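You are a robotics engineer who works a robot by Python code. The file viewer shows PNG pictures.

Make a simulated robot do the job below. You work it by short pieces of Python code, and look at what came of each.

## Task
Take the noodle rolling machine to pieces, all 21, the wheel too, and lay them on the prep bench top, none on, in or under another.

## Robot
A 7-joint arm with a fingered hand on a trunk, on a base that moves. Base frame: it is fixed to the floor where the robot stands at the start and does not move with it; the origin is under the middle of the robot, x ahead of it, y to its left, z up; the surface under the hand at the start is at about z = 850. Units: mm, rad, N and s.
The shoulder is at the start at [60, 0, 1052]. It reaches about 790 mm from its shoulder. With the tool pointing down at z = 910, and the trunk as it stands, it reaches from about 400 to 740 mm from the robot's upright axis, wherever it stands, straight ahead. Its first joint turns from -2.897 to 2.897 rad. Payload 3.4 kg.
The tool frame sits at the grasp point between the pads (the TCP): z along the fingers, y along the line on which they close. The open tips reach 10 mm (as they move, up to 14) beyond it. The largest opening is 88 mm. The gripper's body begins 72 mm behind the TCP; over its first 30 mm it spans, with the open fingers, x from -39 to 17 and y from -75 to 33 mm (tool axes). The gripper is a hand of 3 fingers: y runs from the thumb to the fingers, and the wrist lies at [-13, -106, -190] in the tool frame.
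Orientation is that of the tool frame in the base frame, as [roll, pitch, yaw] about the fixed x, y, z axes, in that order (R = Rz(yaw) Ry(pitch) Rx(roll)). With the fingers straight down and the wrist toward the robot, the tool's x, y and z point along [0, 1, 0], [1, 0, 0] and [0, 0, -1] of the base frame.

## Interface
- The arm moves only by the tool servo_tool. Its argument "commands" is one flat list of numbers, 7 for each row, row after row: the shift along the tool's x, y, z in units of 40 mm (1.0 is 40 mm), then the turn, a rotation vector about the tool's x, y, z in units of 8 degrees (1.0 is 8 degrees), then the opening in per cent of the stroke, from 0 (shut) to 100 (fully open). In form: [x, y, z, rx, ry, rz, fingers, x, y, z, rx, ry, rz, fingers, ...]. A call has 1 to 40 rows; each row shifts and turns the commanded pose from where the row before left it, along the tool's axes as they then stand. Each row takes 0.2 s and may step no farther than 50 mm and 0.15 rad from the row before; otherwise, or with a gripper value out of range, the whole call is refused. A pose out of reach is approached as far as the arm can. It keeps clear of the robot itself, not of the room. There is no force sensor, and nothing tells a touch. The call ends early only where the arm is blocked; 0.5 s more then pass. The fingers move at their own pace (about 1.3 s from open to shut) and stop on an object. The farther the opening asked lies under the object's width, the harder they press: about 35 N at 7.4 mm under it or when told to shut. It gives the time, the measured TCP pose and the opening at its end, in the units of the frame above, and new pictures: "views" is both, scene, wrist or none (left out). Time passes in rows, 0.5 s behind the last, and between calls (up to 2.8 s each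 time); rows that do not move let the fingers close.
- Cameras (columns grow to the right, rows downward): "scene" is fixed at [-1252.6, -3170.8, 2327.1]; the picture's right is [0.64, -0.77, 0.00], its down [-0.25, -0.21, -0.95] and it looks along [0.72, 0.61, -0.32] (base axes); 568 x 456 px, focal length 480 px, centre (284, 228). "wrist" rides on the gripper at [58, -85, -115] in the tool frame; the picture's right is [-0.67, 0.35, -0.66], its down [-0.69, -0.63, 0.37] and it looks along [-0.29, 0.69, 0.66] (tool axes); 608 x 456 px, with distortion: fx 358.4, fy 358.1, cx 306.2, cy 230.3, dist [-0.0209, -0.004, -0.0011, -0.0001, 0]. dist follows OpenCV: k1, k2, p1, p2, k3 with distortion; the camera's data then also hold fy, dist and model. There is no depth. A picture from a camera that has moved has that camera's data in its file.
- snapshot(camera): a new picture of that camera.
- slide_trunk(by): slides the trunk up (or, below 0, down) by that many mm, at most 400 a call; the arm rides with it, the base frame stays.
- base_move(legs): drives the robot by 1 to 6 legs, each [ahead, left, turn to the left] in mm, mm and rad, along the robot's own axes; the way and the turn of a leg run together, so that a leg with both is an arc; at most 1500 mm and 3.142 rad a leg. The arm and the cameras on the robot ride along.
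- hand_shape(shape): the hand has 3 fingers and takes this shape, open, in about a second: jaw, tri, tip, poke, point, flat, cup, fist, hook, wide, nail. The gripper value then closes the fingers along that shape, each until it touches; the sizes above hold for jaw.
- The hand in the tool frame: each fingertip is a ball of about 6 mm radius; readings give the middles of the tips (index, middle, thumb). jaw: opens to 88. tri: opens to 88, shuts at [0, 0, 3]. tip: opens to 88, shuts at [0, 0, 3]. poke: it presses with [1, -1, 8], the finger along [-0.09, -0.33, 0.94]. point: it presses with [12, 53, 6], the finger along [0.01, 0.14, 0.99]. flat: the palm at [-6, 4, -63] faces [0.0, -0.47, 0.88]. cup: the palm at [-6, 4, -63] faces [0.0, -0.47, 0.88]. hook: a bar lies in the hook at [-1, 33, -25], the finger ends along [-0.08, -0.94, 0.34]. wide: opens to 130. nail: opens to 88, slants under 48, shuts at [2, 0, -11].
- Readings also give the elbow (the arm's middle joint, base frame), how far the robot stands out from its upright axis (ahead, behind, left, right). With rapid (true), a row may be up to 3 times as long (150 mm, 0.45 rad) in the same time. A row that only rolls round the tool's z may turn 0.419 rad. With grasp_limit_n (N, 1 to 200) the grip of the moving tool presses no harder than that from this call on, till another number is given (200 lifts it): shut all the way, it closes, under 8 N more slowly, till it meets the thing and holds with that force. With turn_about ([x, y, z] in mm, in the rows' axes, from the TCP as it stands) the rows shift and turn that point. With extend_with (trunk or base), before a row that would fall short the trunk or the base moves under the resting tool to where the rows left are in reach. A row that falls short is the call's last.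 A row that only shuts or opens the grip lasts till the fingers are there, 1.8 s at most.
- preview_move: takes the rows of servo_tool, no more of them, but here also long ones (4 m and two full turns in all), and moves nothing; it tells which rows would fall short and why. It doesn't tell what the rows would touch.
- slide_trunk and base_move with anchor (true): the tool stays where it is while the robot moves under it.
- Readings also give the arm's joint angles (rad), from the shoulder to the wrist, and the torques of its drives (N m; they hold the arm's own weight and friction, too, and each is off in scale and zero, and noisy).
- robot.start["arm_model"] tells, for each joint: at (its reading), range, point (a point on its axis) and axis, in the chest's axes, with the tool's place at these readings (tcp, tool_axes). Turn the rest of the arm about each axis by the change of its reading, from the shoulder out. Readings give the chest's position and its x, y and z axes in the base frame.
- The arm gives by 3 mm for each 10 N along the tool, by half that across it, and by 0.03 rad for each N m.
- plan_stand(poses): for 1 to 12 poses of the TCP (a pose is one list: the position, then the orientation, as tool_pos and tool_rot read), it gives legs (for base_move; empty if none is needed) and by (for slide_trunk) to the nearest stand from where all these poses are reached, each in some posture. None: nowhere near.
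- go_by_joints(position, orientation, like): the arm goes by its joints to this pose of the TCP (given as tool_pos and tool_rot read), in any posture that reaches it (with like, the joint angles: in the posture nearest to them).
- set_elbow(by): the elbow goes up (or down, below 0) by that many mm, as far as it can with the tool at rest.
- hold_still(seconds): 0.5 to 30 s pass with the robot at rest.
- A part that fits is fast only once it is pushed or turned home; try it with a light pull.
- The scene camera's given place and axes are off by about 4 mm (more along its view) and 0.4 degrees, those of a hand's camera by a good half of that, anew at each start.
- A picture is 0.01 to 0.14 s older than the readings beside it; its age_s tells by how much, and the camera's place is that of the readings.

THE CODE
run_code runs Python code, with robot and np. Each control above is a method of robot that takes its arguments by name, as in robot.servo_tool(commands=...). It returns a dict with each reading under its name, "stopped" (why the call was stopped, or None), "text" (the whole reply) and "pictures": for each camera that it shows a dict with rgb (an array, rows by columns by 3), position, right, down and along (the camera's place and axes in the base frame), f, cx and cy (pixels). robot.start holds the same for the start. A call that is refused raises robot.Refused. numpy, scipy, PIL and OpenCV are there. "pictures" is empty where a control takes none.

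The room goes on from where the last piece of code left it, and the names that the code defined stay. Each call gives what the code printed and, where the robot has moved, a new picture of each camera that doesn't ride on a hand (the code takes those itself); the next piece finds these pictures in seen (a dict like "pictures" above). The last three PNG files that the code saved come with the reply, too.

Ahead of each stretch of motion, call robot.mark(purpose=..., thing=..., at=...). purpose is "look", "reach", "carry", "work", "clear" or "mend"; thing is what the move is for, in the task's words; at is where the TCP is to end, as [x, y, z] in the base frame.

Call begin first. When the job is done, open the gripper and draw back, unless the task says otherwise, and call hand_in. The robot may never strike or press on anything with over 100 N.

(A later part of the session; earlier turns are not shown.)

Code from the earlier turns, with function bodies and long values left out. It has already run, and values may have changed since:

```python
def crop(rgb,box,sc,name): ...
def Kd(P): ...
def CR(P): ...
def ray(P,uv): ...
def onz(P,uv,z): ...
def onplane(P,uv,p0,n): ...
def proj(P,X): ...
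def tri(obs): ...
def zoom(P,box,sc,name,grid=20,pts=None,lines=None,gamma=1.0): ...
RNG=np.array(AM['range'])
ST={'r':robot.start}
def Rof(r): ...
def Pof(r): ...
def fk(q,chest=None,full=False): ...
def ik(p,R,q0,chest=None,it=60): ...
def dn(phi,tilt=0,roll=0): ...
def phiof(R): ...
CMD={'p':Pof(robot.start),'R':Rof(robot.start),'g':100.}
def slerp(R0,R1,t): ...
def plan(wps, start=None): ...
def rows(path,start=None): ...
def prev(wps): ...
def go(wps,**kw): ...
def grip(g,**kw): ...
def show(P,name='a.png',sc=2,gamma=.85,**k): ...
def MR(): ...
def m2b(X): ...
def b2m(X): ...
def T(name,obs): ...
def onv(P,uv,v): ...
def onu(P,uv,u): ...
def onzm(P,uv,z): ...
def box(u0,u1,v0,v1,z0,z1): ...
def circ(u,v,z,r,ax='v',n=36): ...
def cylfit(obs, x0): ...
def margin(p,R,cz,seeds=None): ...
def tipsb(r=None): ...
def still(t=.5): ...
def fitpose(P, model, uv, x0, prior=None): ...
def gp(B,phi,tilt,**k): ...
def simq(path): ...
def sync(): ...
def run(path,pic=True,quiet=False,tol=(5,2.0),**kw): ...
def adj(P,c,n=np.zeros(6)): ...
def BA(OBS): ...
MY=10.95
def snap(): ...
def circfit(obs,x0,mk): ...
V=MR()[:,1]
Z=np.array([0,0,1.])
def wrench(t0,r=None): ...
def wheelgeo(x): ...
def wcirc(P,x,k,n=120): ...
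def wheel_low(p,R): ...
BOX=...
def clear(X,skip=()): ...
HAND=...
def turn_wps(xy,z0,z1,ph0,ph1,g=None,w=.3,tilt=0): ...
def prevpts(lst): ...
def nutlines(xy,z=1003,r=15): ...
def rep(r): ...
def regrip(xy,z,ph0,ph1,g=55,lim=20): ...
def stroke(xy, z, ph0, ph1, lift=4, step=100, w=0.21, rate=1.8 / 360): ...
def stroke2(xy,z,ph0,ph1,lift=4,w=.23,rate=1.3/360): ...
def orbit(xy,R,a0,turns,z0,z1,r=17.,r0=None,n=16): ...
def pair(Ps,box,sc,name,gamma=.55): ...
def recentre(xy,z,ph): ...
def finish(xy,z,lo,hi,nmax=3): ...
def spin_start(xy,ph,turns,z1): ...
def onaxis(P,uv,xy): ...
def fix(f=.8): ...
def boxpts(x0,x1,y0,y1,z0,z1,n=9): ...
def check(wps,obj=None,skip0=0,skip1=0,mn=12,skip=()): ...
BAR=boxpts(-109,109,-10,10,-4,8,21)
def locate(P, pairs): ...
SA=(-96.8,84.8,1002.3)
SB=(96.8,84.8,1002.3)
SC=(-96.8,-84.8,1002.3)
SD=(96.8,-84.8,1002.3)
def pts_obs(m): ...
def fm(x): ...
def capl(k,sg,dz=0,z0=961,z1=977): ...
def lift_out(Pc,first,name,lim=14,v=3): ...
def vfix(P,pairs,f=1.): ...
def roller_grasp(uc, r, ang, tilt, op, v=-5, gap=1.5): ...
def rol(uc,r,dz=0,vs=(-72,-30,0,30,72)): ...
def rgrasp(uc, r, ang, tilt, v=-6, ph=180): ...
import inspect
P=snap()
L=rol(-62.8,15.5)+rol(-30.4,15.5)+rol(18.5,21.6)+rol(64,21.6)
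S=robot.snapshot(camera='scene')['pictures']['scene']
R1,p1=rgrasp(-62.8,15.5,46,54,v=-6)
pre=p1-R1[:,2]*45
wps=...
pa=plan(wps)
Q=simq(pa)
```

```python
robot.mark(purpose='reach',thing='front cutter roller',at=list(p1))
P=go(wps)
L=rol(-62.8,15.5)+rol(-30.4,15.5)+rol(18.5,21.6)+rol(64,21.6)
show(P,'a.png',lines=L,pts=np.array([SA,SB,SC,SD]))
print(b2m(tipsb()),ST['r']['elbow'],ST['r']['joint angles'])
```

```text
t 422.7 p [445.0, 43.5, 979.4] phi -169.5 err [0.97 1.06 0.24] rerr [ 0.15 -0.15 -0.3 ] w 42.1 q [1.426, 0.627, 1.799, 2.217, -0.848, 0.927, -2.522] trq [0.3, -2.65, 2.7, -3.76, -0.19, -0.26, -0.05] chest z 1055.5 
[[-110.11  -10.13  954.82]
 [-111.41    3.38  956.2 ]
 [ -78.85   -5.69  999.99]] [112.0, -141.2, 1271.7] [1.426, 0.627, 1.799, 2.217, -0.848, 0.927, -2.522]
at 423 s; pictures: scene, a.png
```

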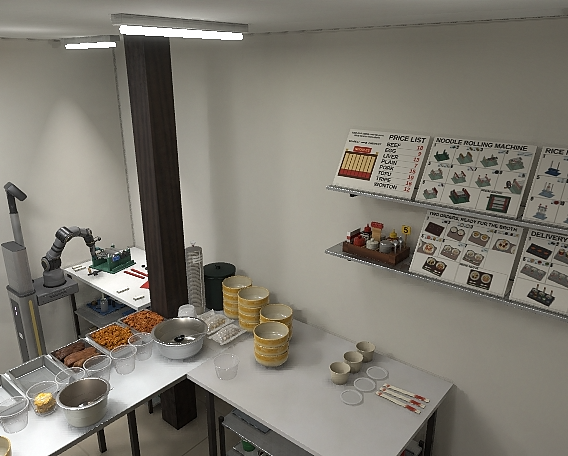

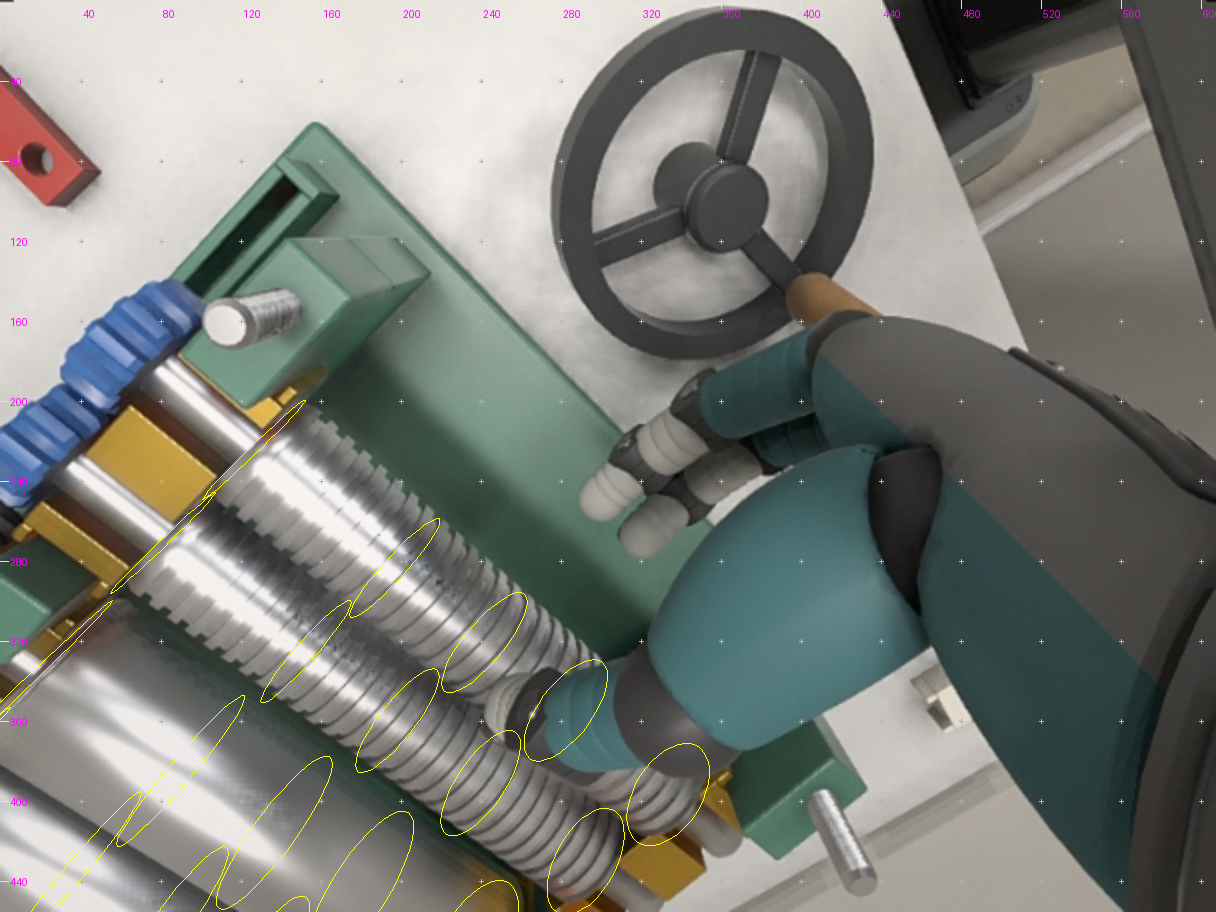

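```python
print(SA,SC)
print(proj(P,np.array([m2b(SA),m2b(SC)])))
vfix(P,[(SC,(113.5,162)),(SA,(430,439.5))],f=0.8)
print(Pof(ST['r'])-CMD['p'])
P=go([dict(p=p1,R=R1,g=47,v=12)])
print(b2m(tipsb()))
show(P,'a.png',lines=L,pts=np.array([m2b(SA),m2b(SC)]))
```

```text
(-96.8, 84.8, 1002.3) (-96.8, -84.8, 1002.3)
[[428.11 445.42]
 [107.5  165.15]]
vis [1.56 0.05 1.81] res [ 0.39 -0.46 -0.59  0.72] true-cmd [2.53 1.11 2.05]
[-1.06  0.18 -1.4 ]
t 424.1 p [477.8, 49.5, 950.6] phi -169.7 err [-1.97  0.14 -2.11] rerr [ 0.11  0.01 -0.48] w 42.1 q [1.159, 0.625, 1.513, 2.117, -0.906, 0.852, -2.505] trq [-0.52, -3.95, 2.46, -4.09, -0.18, -0.17, -0.08] chest z 1055.5 
[[-76.86 -10.43 926.06]
 [-78.11   3.08 927.44]
 [-45.45  -6.08 971.13]]
at 424 s; pictures: scene, a.png
```

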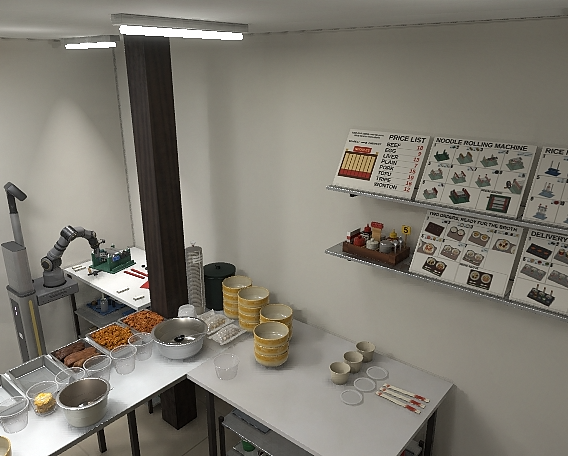

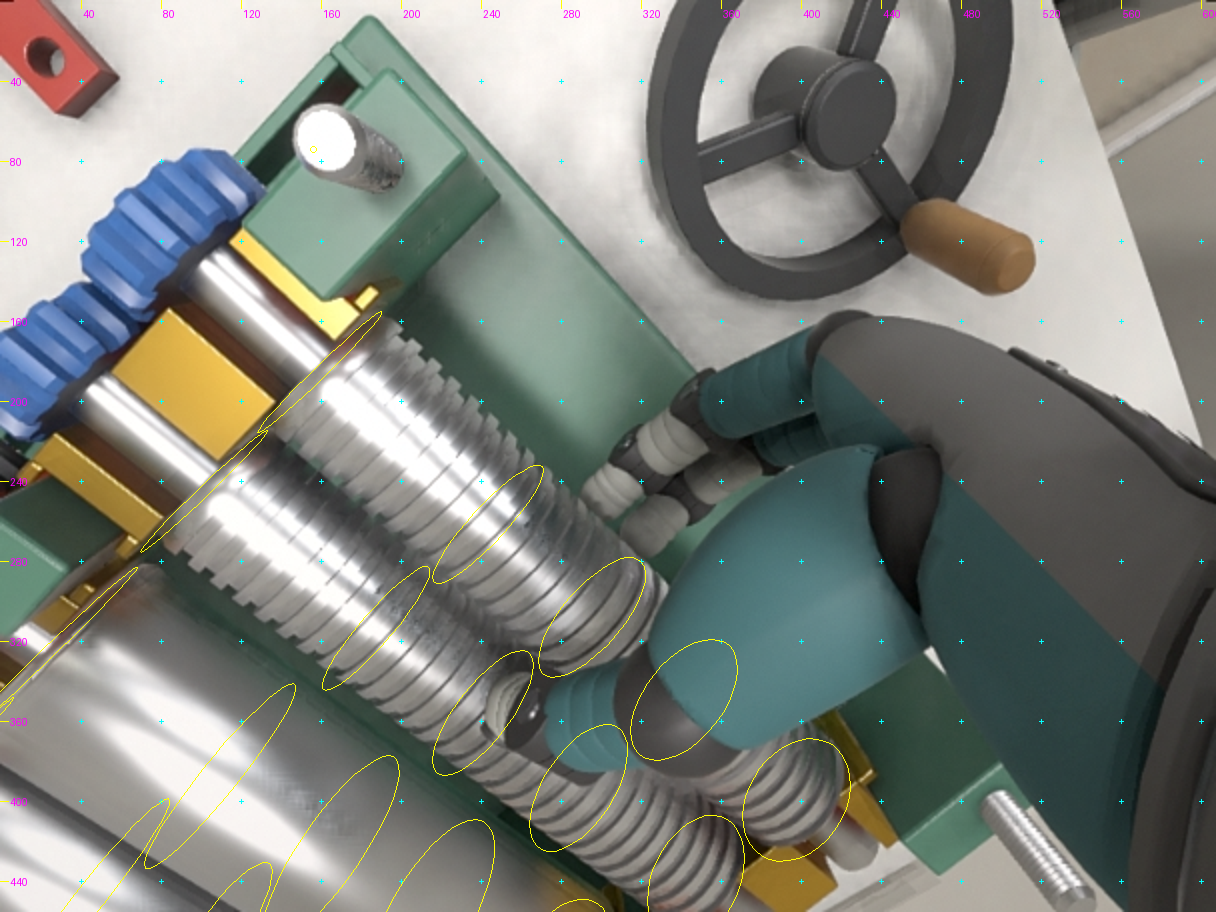

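```python
d,e=locate(P,[(SC,(162,68.5)),(SA,(538,447.5))]);print(d,e,b2m(P['tp']+d))
t0=ST['r']['joint torques']
grip(0,grasp_limit_n=32,pic=False,quiet=True);print('w',ST['r']['width'],ST['r']['fingertips'],b2m(tipsb()),wrench(t0)@MR())
Pg=snap()
robot.mark(purpose='work',thing='front cutter roller: lift it out of its bearings',at=list(p1+Z*10))
P=go([dict(p=p1+Z*10,v=3.5)],tol=(9,3));print(ST['r']['width'],ST['r']['fingertips'],wrench(t0)@MR())
show(Pg,'a.png',lines=L);show(P,'b.png',lines=rol(-62.8,15.5,10))
```

```text
[1.69 0.91 2.55] [ 1.11 -1.1  -1.86  1.87] [-62.48  -4.91 953.15]
w 20.7 [[5.2, 18.3, 3.0], [-9.4, 17.8, 3.0], [-0.5, -18.4, 1.9]] [[-71.1   -9.44 934.4 ]
 [-70.75   5.16 934.87]
 [-50.43  -3.98 964.79]] [-2.42 -0.6   3.3 ]
t 426.9 p [478.0, 49.9, 961.6] phi -169.7 err [-1.77  0.54 -1.11] rerr [ 0.22  0.09 -0.3 ] w 20.4 q [1.185, 0.621, 1.552, 2.105, -0.883, 0.881, -2.524] trq [0.32, -5.14, 4.41, -5.9, -0.48, -0.67, -0.07] chest z 1054.3 
20.4 [[5.2, 18.3, 3.0], [-9.5, 18.6, 3.2], [-0.3, -16.7, 2.4]] [-0.85 -0.25  8.1 ]
at 427 s; pictures: scene, a.png, b.png
```

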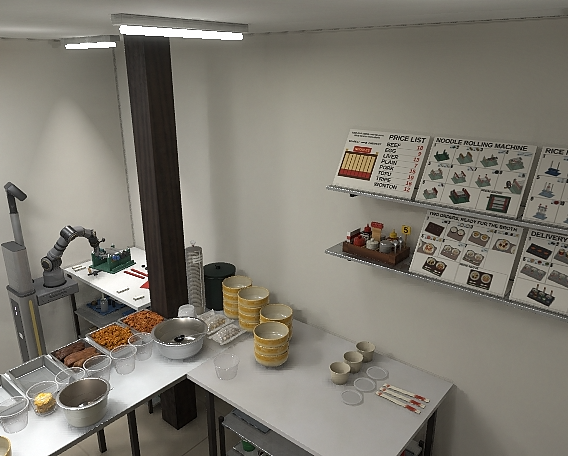

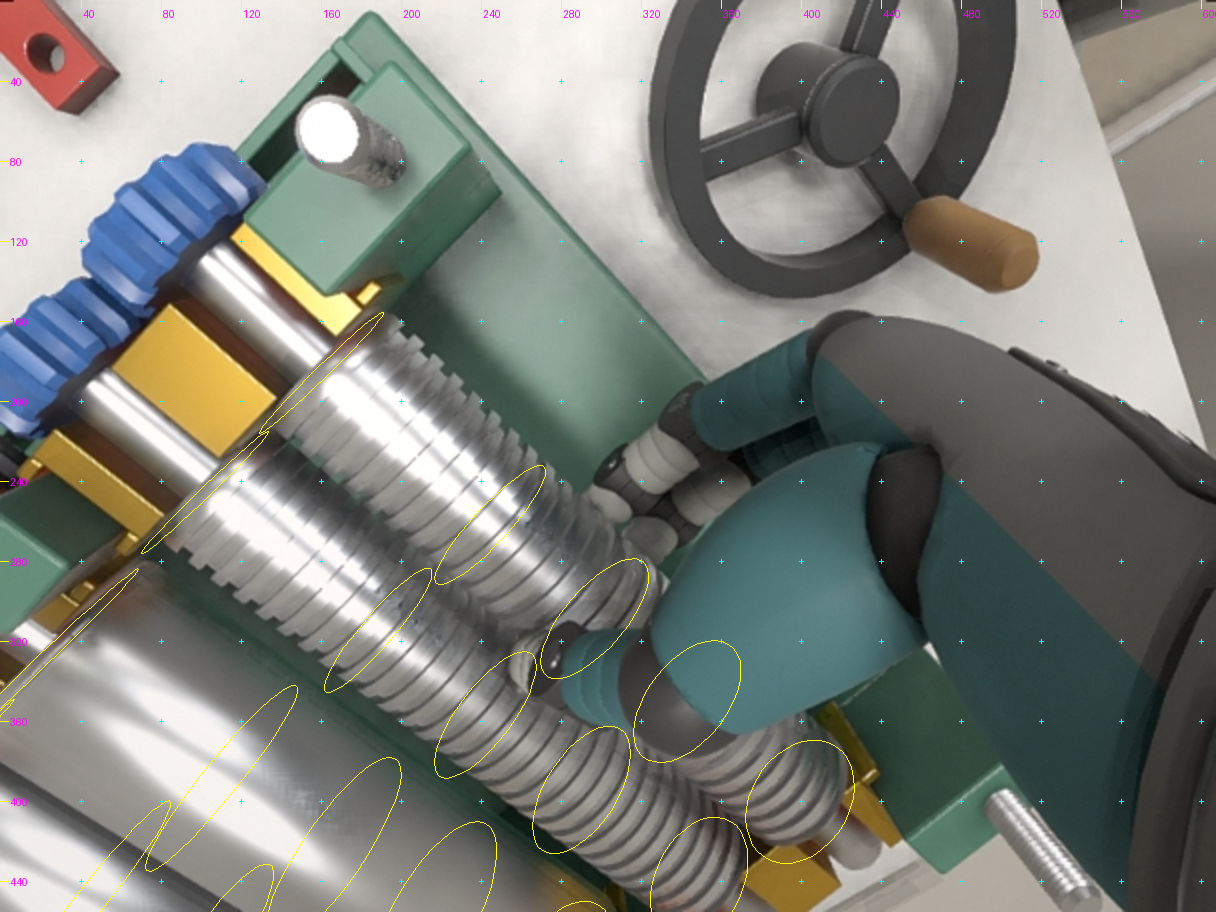

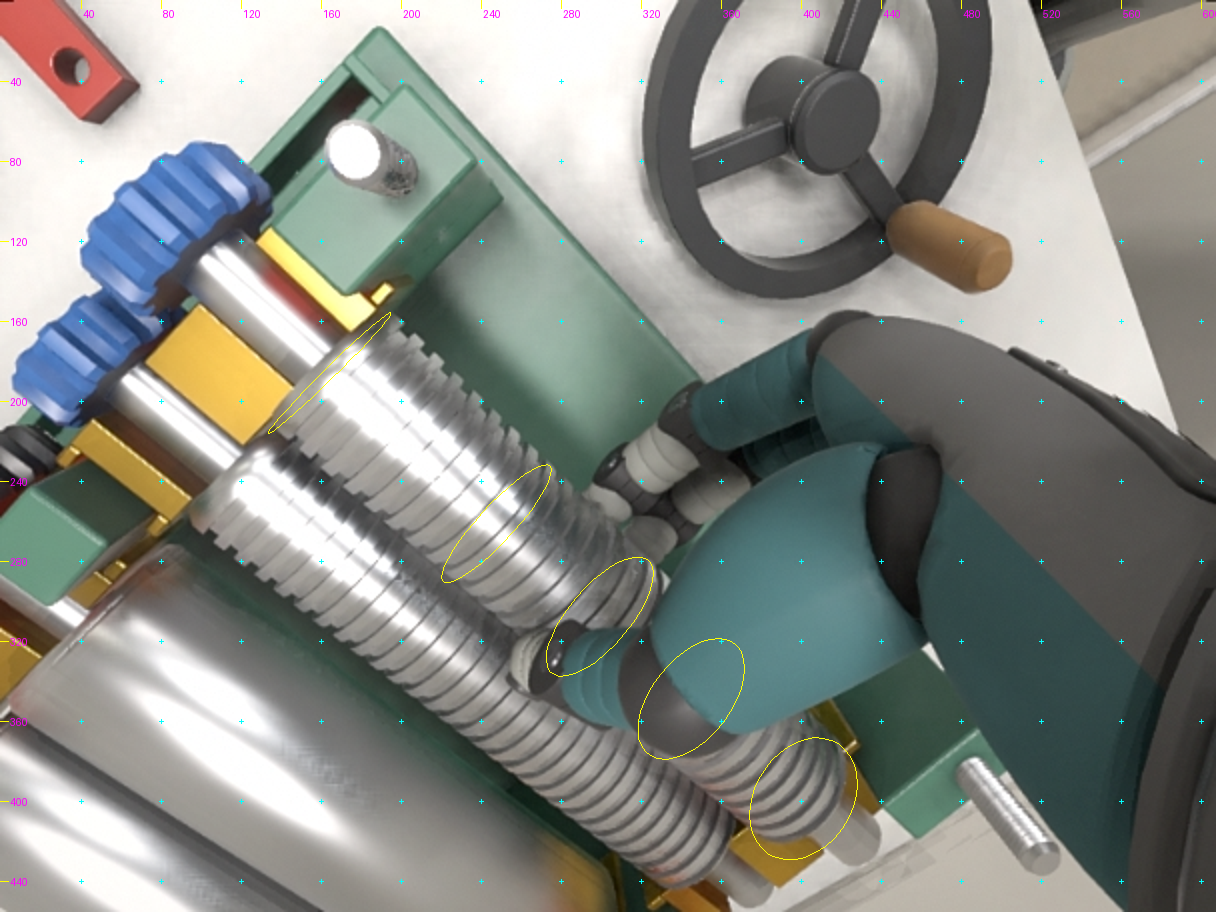

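```python
def rolpts(r,rg,v0=-110,v1=100,vg=-6):
    # points of a roller in the tool frame, hand reversed (tool x = -V)
    o=[]
    for v,rr in [(v0,rg),(-98,rg),(-72,r),(-36,r),(0,r),(36,r),(72,r),(v1,7)]:
        for a in np.arange(0,360,45): o.append([-(v-vg),rr*np.cos(np.radians(a)),rr*np.sin(np.radians(a))])
    return np.array(o)
print(R1[:,0]@V)
OB=rolpts(15.5,18)
T1=np.array([395,-137,867.]);RT=dn(90,4)
wps=[dict(p=p1+Z*80,v=16,b=22),
     dict(p=[440,-60,1035],R=dn(140,32),v=26,w=.11,b=40),
     dict(p=T1+Z*95,R=dn(92,8),v=26,w=.11,b=35),
     dict(p=T1+Z*9,R=RT,v=18)]
print(prev(wps));pa=plan(wps);print(len(pa))
for p,R,g in pa: print(np.round(p),round(phiof(R)),clear(HAND@R.T+p),clear(OB@R.T+p))
print(simq(pa)[::3])
```

```text
-1.0
every row is in reach
fingertips at the last pose, as now bent (base frame): [[387.0, -118.0, 871.0], [401.0, -117.0, 871.0], [392.0, -153.0, 874.0]]
25
[480.  49. 978.] -169 (0, 'roll') (0, 'roll')
[480.  49. 994.] -169 (0, 'roll') (0, 'roll')
[ 480.   49. 1010.] -169 (15, 'roll') (14, 'Rw')
[ 478.   45. 1027.] -172 (32, 'roll') (19, 'C')
[ 474.   32. 1033.] -179 (39, 'roll') (15, 'C')
[ 469.   20. 1033.] 175 (40, 'roll') (13, 'C')
[ 465.    8. 1034.] 169 (42, 'C') (15, 'C')
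[ 460.   -5. 1034.] 163 (34, 'C') (13, 'C')
[ 456.  -17. 1034.] 158 (27, 'C') (19, 'C')
[ 451.  -29. 1034.] 153 (24, 'C') (17, 'C')
[ 447.  -41. 1033.] 147 (26, 'C') (16, 'C')
[ 442.  -52. 1030.] 142 (30, 'C') (17, 'C')
[ 437.  -63. 1026.] 136 (35, 'C') (8, 'C')
[ 432.  -73. 1020.] 131 (41, 'C') (3, 'C')
[ 427.  -83. 1013.] 125 (46, 'Rw') (9, 'C')
[ 421.  -92. 1005.] 119 (50, 'Rw') (15, 'C')
[ 416. -101.  997.] 114 (56, 'Rw') (10, 'roll')
[ 411. -110.  988.] 108 (61, 'C') (15, 'roll')
[ 406. -118.  979.] 103 (57, 'C') (27, 'roll')
[ 401. -127.  966.] 98 (56, 'C') (44, 'roll')
[ 396. -135.  948.] 93 (56, 'wheel') (57, 'roll')
[ 395. -137.  929.] 91 (46, 'wheel') (50, 'slot')
[ 395. -137.  911.] 91 (38, 'wheel') (43, 'slot')
[ 395. -137.  894.] 90 (36, 'wheel') (41, 'slot')
[ 395. -137.  876.] 90 (37, 'wheel') (37, 'base')
[[ 1.22  0.62  1.61  2.08 -0.85  0.93 -2.55  0.  ]
 [ 1.3   0.61  1.75  1.98 -0.76  1.08 -2.59  0.01]
 [ 1.31  0.56  1.7   1.89 -0.64  1.22 -2.43  0.  ]
 [ 1.29  0.54  1.58  1.8  -0.54  1.34 -2.28  0.  ]
 [ 1.28  0.56  1.47  1.73 -0.45  1.42 -2.13  0.  ]
 [ 1.34  0.61  1.38  1.72 -0.36  1.4  -1.99  0.  ]
 [ 1.42  0.68  1.31  1.73 -0.27  1.35 -1.88  0.  ]
 [ 1.46  0.79  1.19  1.76 -0.24  1.25 -1.82  0.  ]
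 [ 1.42  0.91  1.1   1.77 -0.28  1.15 -1.84  0.  ]]
at 427 s; pictures: scene
```

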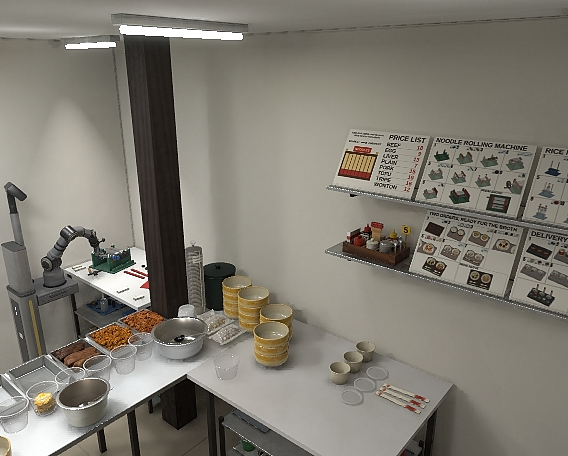

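```python
wps=[dict(p=p1+Z*95,v=17,b=28),
     dict(p=[425,-85,1050],R=dn(128,26),v=28,w=.11,b=35),
     dict(p=T1+Z*115,R=dn(93,8),v=28,w=.11,b=35),
     dict(p=T1+Z*8,R=RT,v=20)]
pa=check(wps,OB,skip0=4,mn=18)
robot.mark(purpose='carry',thing='front cutter roller',at=list(T1))
P=run(pa);print(ST['r']['fingertips'])
def heldrol(P,r,off=(0,0),xs=(66,24,-6,-36,-78)):
    R=P['tR'];p=P['tp'];a=np.linspace(0,2*np.pi,25)
    return [p+np.c_[np.full(25,x),off[0]+r*np.cos(a),off[1]+r*np.sin(a)]@R.T for x in xs]
show(P,'a.png',lines=heldrol(P,15.5))
```

```text
rows 26 hand (36, 'wheel') obj (26, 'C')
t 433.0 p [391.6, -135.9, 873.4] phi 89.7 err [-3.4  1.1 -1.6] rerr [-0.1  -0.11 -0.32] w 19.9 q [1.424, 0.908, 1.096, 1.787, -0.286, 1.134, -1.84] trq [0.11, -9.36, 5.24, -3.84, 1.01, 0.49, 0.05] chest z 1056.4 
[[4.7, 17.6, 3.4], [-9.7, 18.1, 3.2], [1.8, -17.5, 2.6]]
at 433 s; pictures: scene, a.png
```

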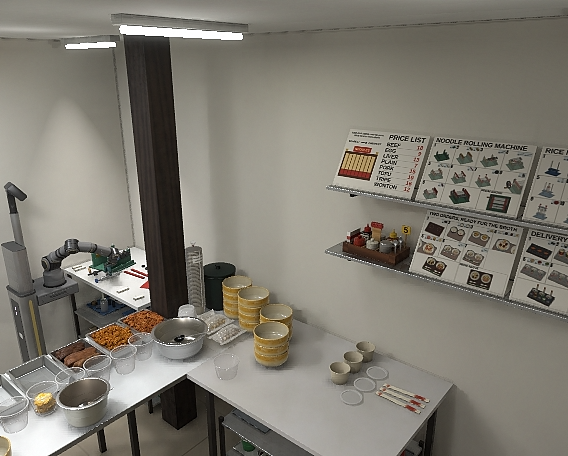

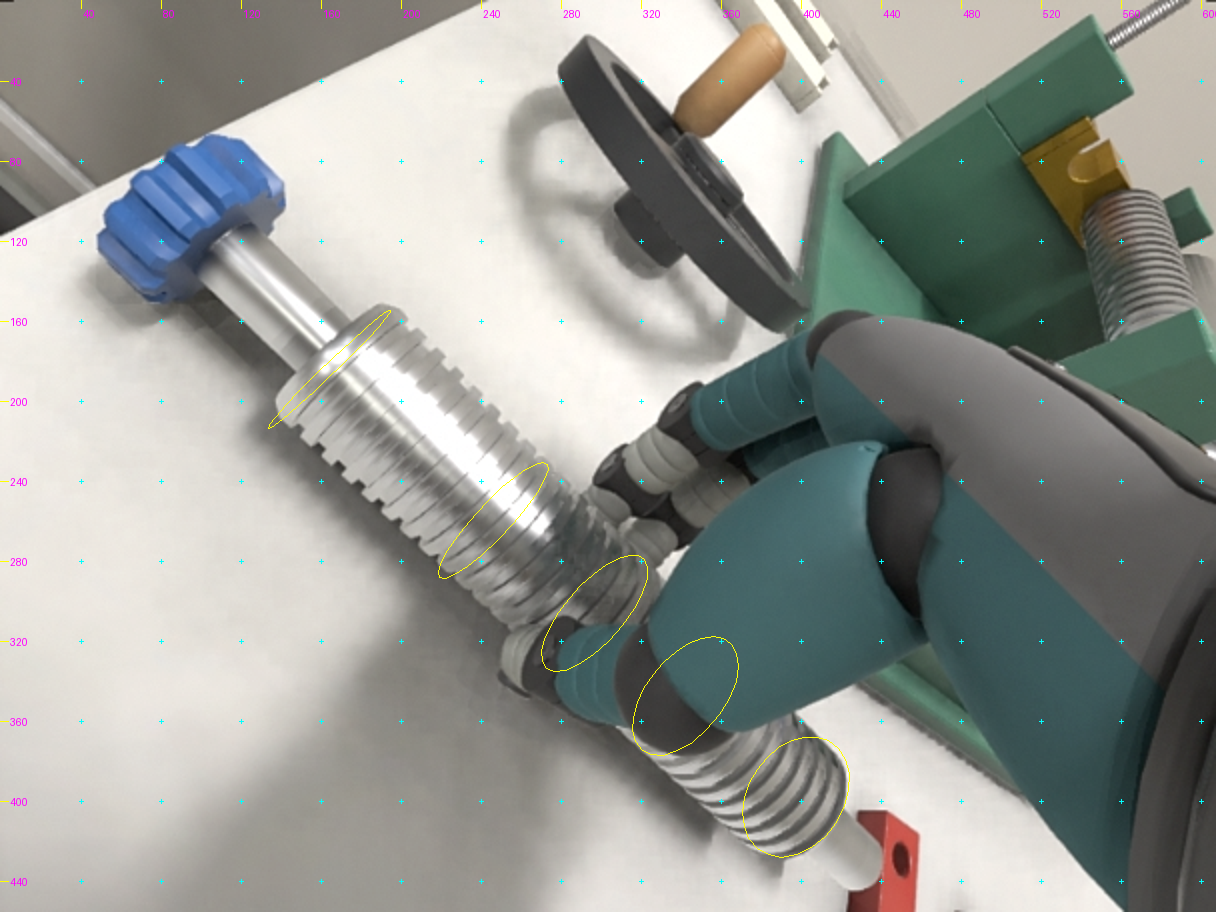

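```python
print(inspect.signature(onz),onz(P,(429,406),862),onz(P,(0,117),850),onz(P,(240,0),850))
t0=ST['r']['joint torques']
P=go([dict(p=T1+np.array([3,0,0.]),v=3)]);print(wrench(t0))
show(P,'a.png',lines=heldrol(P,15.5))
```

```text
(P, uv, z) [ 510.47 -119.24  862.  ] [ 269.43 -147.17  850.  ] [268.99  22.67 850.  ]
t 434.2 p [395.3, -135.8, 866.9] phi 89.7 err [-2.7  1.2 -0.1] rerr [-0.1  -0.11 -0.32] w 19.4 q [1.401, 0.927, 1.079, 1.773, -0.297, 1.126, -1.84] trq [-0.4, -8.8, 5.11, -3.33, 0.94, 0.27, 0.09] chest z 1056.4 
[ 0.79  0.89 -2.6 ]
at 434 s; pictures: scene, a.png
```

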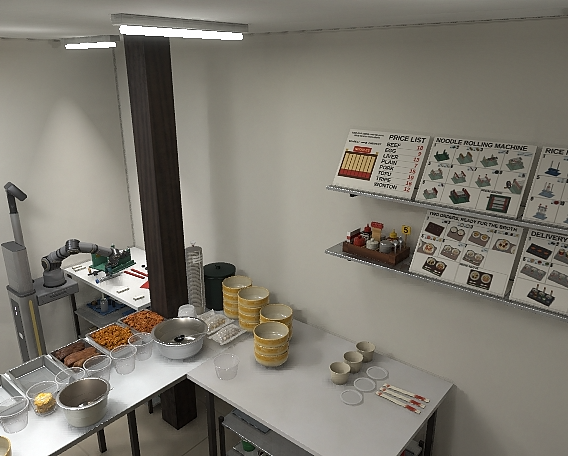

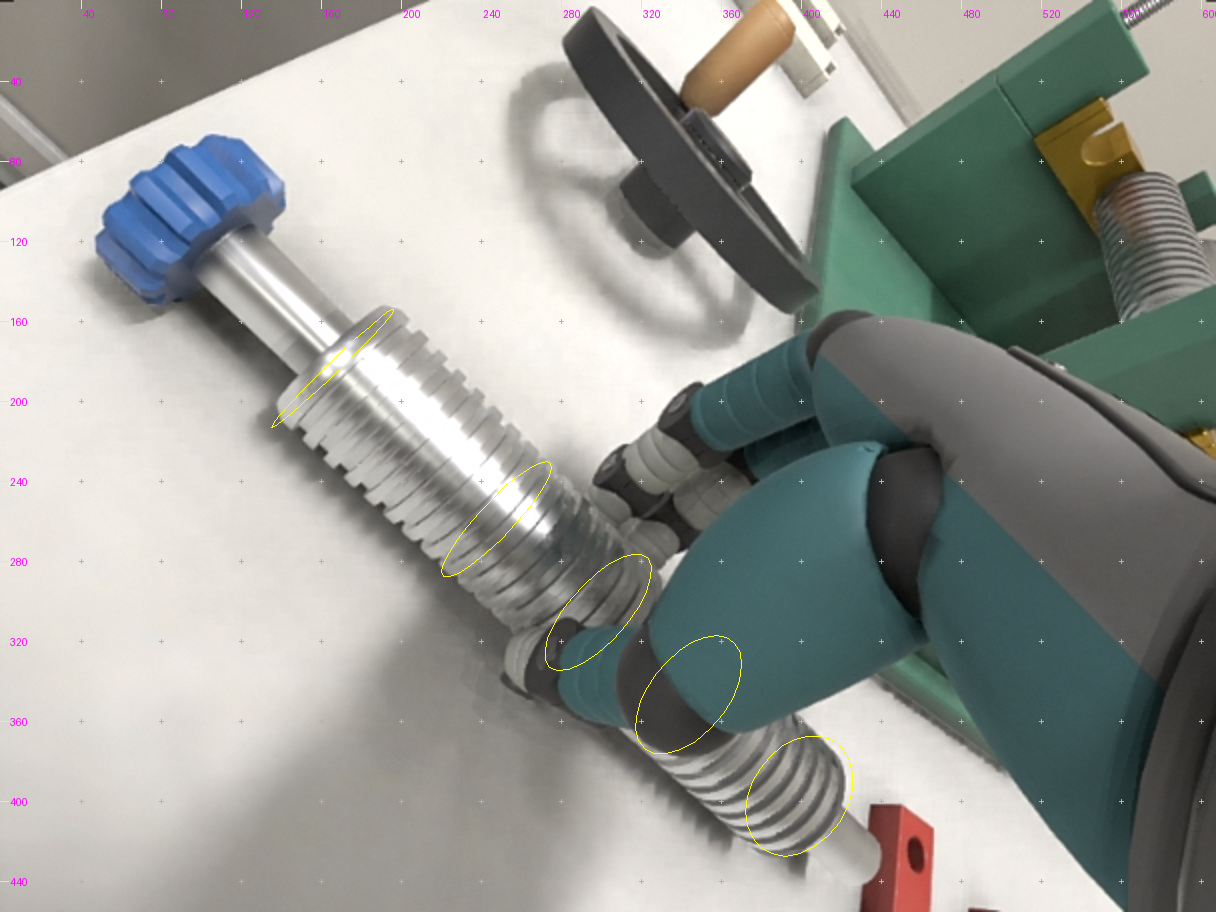

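```python
zoom(P,(360,370,520,456),7,'a.png',grid=10)
for uv,z in [((428,432),867),((436,401.5),860),((451,402),860),((466,414),860),((432,420),850),((484,454),860)]: print(uv,z,onz(P,uv,z))
print(BAR if np.size(BAR)<40 else np.ptp(BAR,axis=0))
```

```text
(428, 432) 867 [ 500.53 -140.25  867.  ]
(436, 401.5) 860 [ 512.28 -117.72  860.  ]
(451, 402) 860 [ 526.13 -110.4   860.  ]
(466, 414) 860 [ 542.63 -108.99  860.  ]
(432, 420) 850 [ 525.14 -122.2   850.  ]
(484, 454) 860 [ 566.08 -121.68  860.  ]
[218.  20.  12.]
at 434 s; pictures: a.png
```

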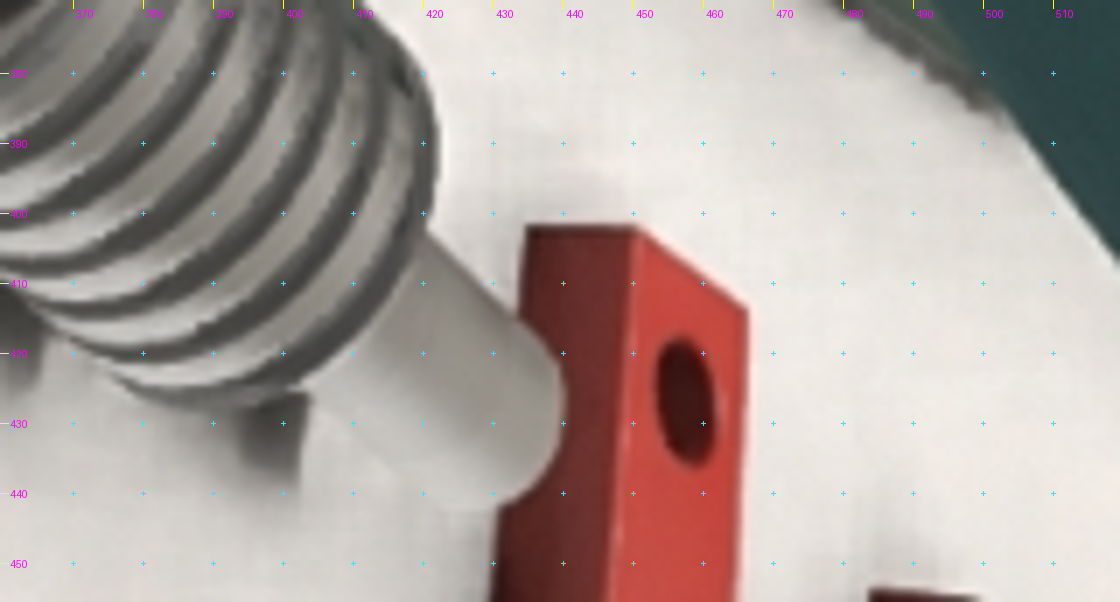

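```python
robot.mark(purpose='clear',thing='front cutter roller',at=list(CMD['p']))
p=CMD['p'].copy();R=CMD['R']
P=run([(p-Z*1.0,R,22),(p-Z*1.0,R,30),(p-Z*1.0,R,38),(p-Z*1.0,R,46),(p-Z*1.0,R,50)]);print(wrench(t0))
show(P,'a.png',lines=heldrol(P,15.5))
P2=snap();print(np.abs(P2['rgb'].astype(int)-P['rgb']).mean())
```

```text
t 436.0 p [395.5, -135.8, 864.8] phi 89.7 err [-2.5  1.2 -1.2] rerr [-0.1  -0.11 -0.32] w 42.4 q [1.401, 0.929, 1.077, 1.773, -0.297, 1.122, -1.84] trq [-0.02, -8.05, 3.66, -2.63, 0.38, 0.11, -0.02] chest z 1056.5 
[ 0.5   0.16 -7.74]
6.3247790185441675
at 436 s; pictures: scene, a.png
```

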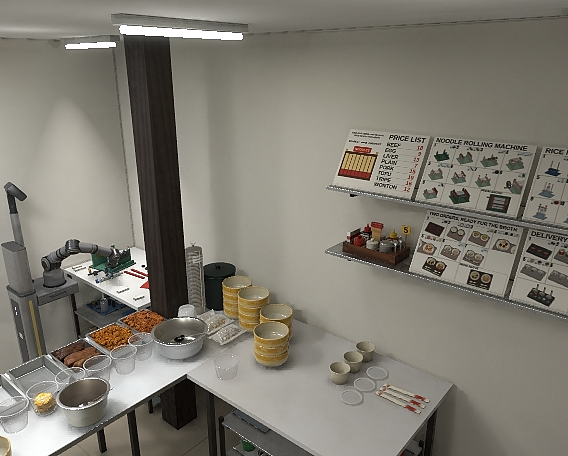

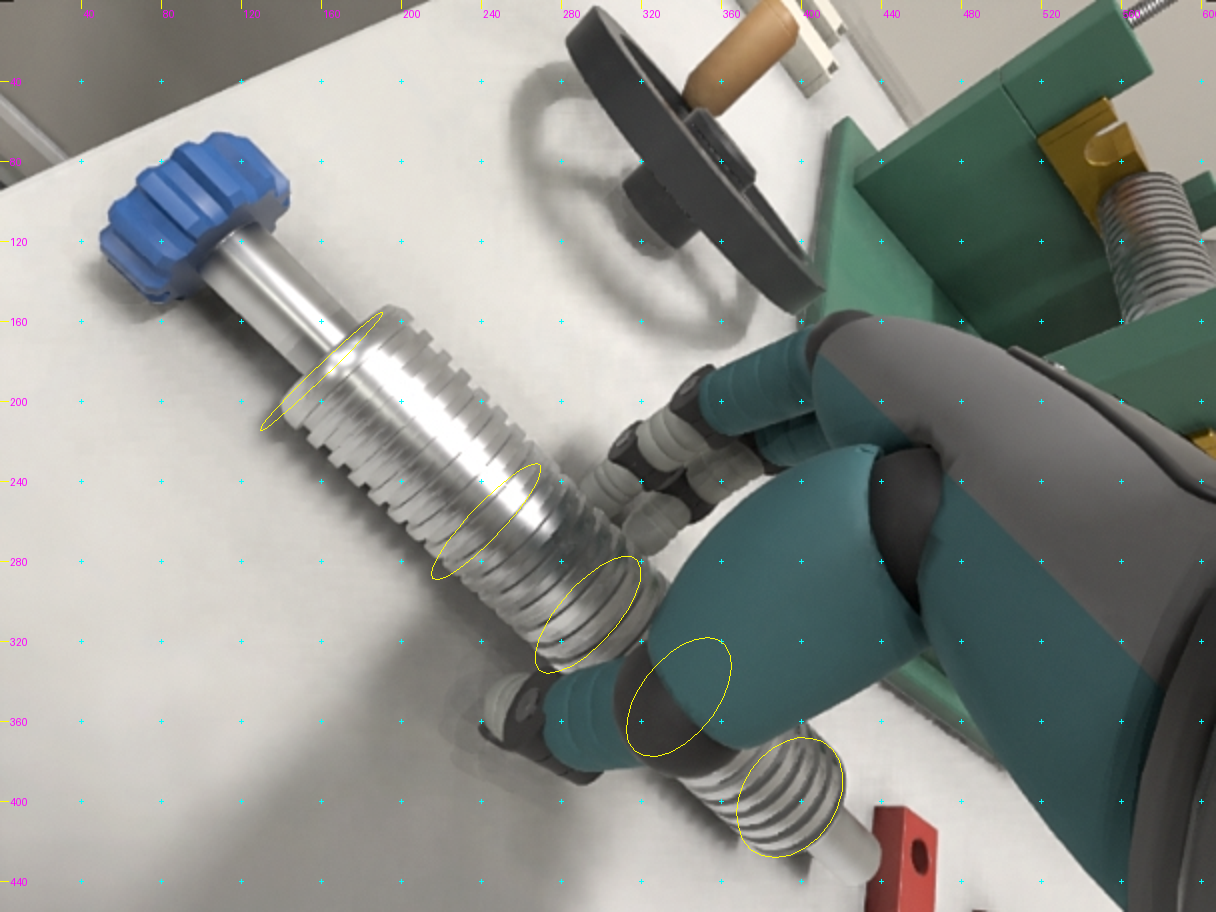

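```python
P3=snap();show(P3,'b.png',sc=1)
BOX['roll']=(-48,87,-112,104,928,977)
R2,p2=rgrasp(-30.4,15.5,37,45,v=-6);print(b2m(p2))
pre=p2-R2[:,2]*42
wps=[dict(p=CMD['p']+Z*105,R=dn(92,6),v=26,b=35,g=50),
     dict(p=[425,-80,1035],R=dn(130,24),b=35),
     dict(p=pre-R2[:,2]*35+Z*8,R=dn(MY+172,43),b=25),
     dict(p=pre,R=R2,g=47,v=22)]
pa=check(wps,skip0=2,skip1=1,mn=15)
robot.mark(purpose='reach',thing='second cutter roller',at=list(p2))
P=run(pa)
L=rol(-30.4,15.5)+rol(18.5,21.6)+rol(64,21.6)
show(P,'a.png',lines=L,pts=np.array([m2b(SA),m2b(SC)]));print(proj(P,np.array([m2b(SA),m2b(SC)])))
```

```text
[-30.05  -6.   952.65]
rows 19 hand (30, 'C') obj (999, '')
t 440.8 p [481.2, 52.0, 982.0] phi -169.4 err [-1.18  2.14 -0.35] rerr [ 0.06 -0.   -0.3 ] w 41.7 q [1.047, 0.688, 1.513, 1.909, -0.796, 1.154, -2.601] trq [-0.37, -4.99, 2.89, -4.09, -0.14, -0.11, -0.07] chest z 1056.0 
[[491.88 379.98]
 [204.61  74.13]]
at 441 s; pictures: scene, b.png, a.png
```

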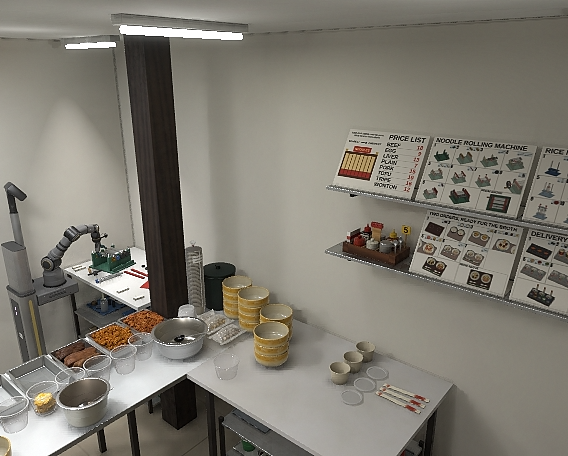

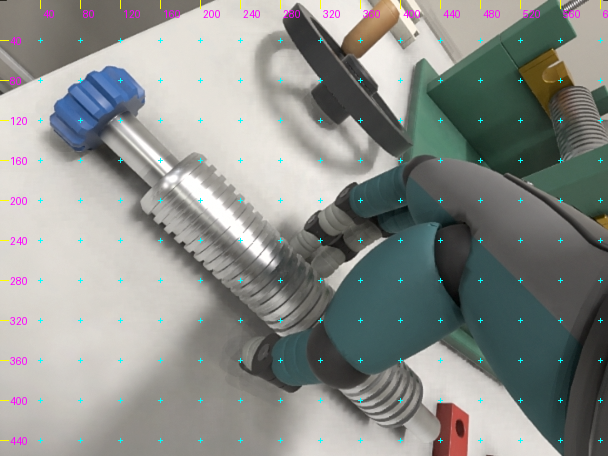

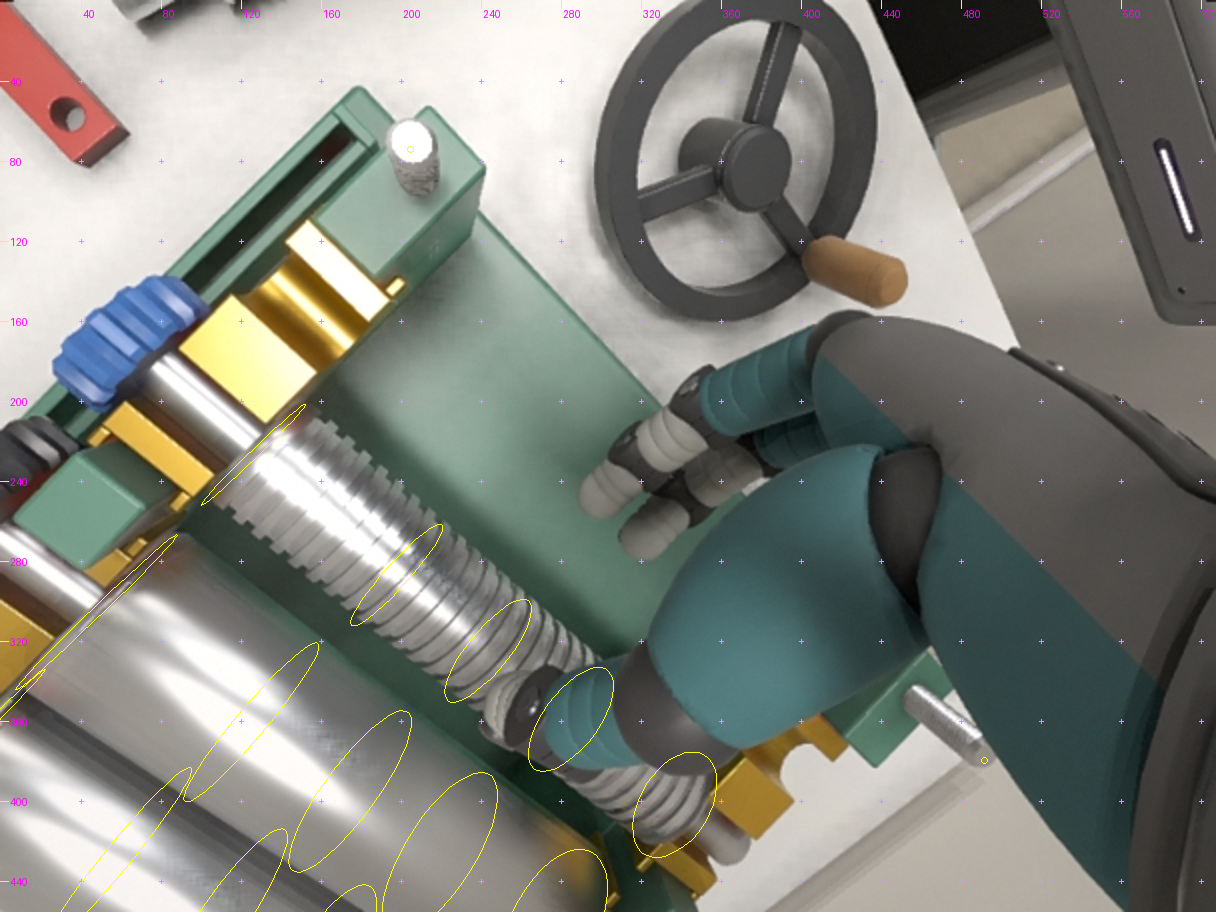

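```python
vfix(P,[(SC,(205,69.5)),(SA,(491,377))],f=0.8)
go([dict(p=p2,R=R2,g=47,v=12)],pic=False)
t0=ST['r']['joint torques']
grip(0,grasp_limit_n=32,pic=False,quiet=True);print('w',ST['r']['width'],ST['r']['fingertips'],b2m(tipsb()),wrench(t0)@MR())
Pg=snap()
assert 15<ST['r']['width']<30
robot.mark(purpose='work',thing='second cutter roller: lift it out of its bearings',at=list(p2+Z*10))
P=go([dict(p=p2+Z*10,v=3.5)],tol=(9,3));print(ST['r']['width'],ST['r']['fingertips'],wrench(t0)@MR())
show(Pg,'a.png',lines=heldrol(Pg,15.5));show(P,'b.png',lines=heldrol(P,15.5))
```

```text
vis [0.79 1.13 0.52] res [-0.34  0.33  0.5  -0.44] true-cmd [-0.39  3.27  0.17]
t 442.1 p [509.6, 53.5, 951.2] phi -169.4 err [-1.93 -2.   -1.45] rerr [ 0.06 -0.   -0.3 ] w 41.7 q [0.88, 0.77, 1.347, 1.815, -0.874, 1.121, -2.594] trq [-0.04, -6.4, 3.14, -3.54, -0.13, -0.15, -0.02] chest z 1056.0 
w 19.6 [[5.0, 17.6, 3.7], [-9.4, 18.3, 3.2], [0.3, -18.4, 1.5]] [[-42.38 -13.   935.83]
 [-43.15   1.4  935.7 ]
 [-18.46  -8.46 962.85]] [-0.21  0.42  3.24]
t 445.0 p [510.8, 52.6, 961.6] phi -169.4 err [-0.73 -2.9  -1.05] rerr [ 0.06 -0.   -0.3 ] w 18.9 q [0.894, 0.756, 1.368, 1.801, -0.855, 1.145, -2.609] trq [0.26, -8.56, 5.32, -5.81, -0.28, -0.36, -0.02] chest z 1056.3 
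18.9 [[4.3, 18.5, 3.9], [-10.8, 18.9, 4.0], [0.5, -16.2, 1.9]] [-1.19 -0.11  9.16]
at 445 s; pictures: scene, a.png, b.png
```

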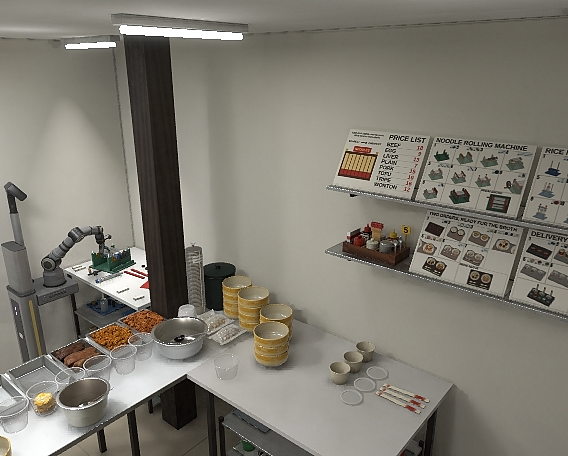

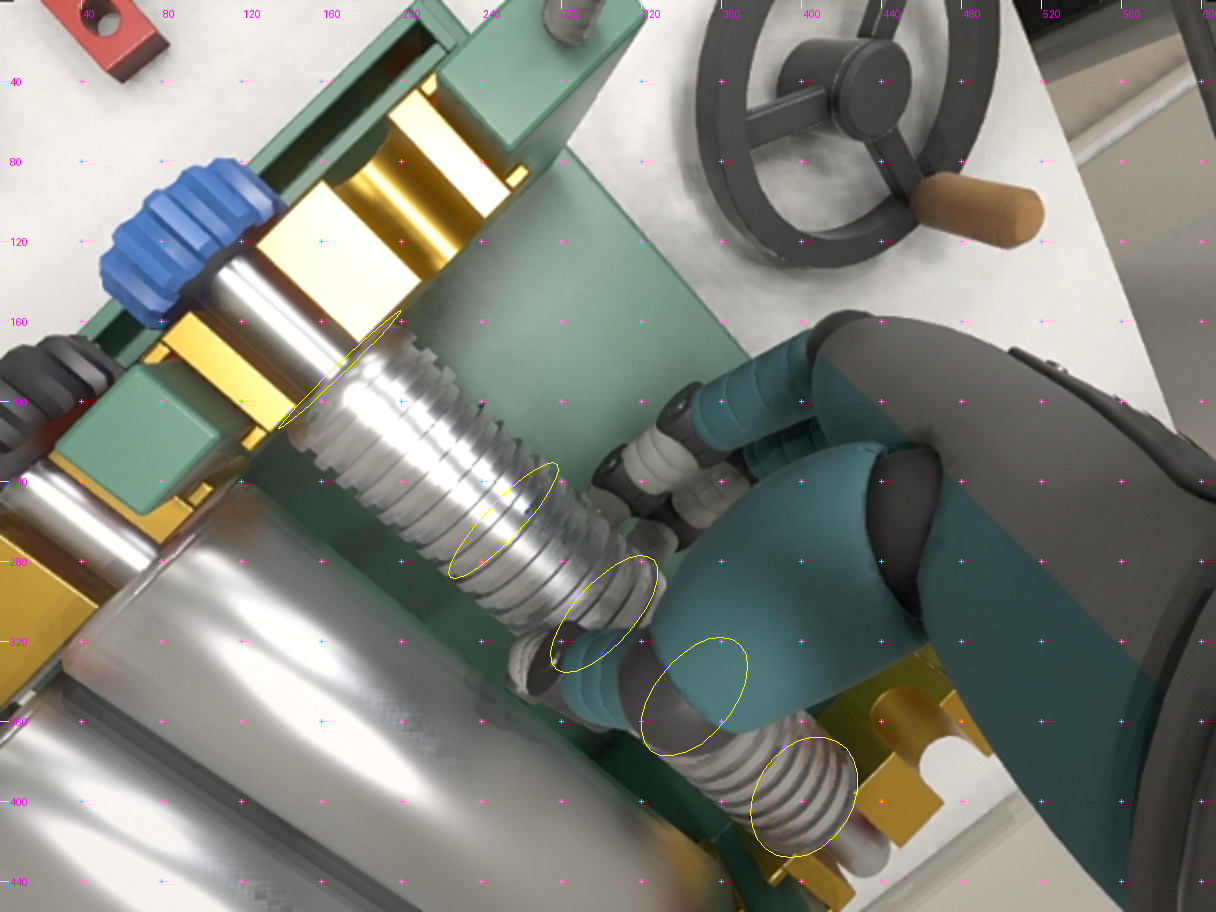

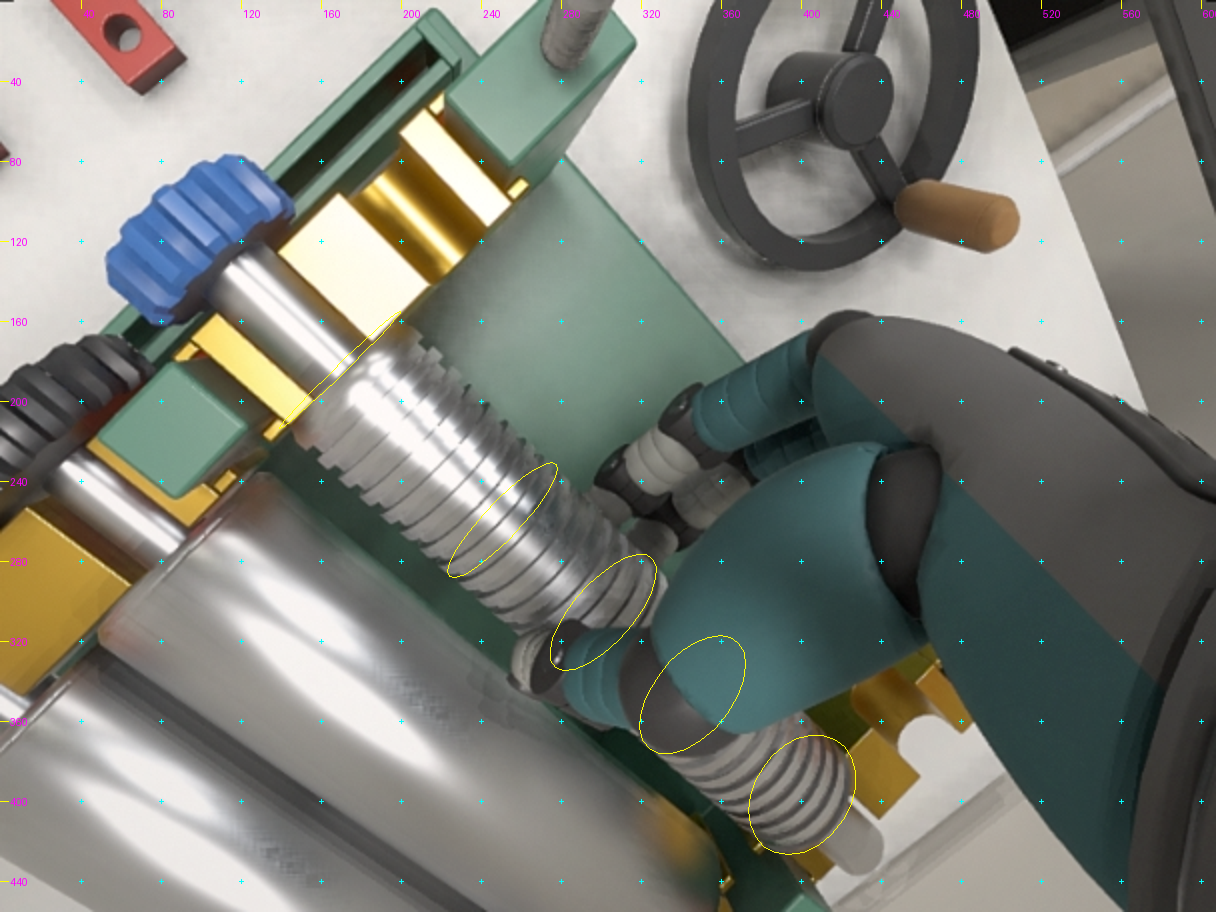

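```python
BOX['roll']=(-6,87,-112,104,928,977)
T2=np.array([399,-196,867.]);RT=dn(90,-4)
wps=[dict(p=p2+Z*95,v=17,b=28),
     dict(p=[440,-105,1050],R=dn(132,20),v=30,w=.11,b=35),
     dict(p=T2+Z*110,R=dn(94,0),v=30,w=.11,b=40),
     dict(p=T2+Z*8,R=RT,v=20)]
pa=check(wps,OB,skip0=4,mn=18)
robot.mark(purpose='carry',thing='second cutter roller',at=list(T2))
P=run(pa);print(ST['r']['fingertips'])
show(P,'a.png',lines=heldrol(P,15.5))
```

```text
rows 26 hand (32, 'C') obj (29, 'C')
t 450.8 p [396.5, -198.6, 873.8] phi 89.7 err [-2.5 -2.6 -1.2] rerr [-0.07  0.34 -0.32] w 18.9 q [1.398, 1.079, 1.026, 1.463, -0.26, 1.388, -1.99] trq [0.08, -11.45, 5.58, -3.19, 1.22, 0.53, 0.09] chest z 1056.9 
[[5.2, 16.6, 3.7], [-8.5, 18.4, 3.0], [-0.6, -18.3, 1.9]]
at 451 s; pictures: scene, a.png
```

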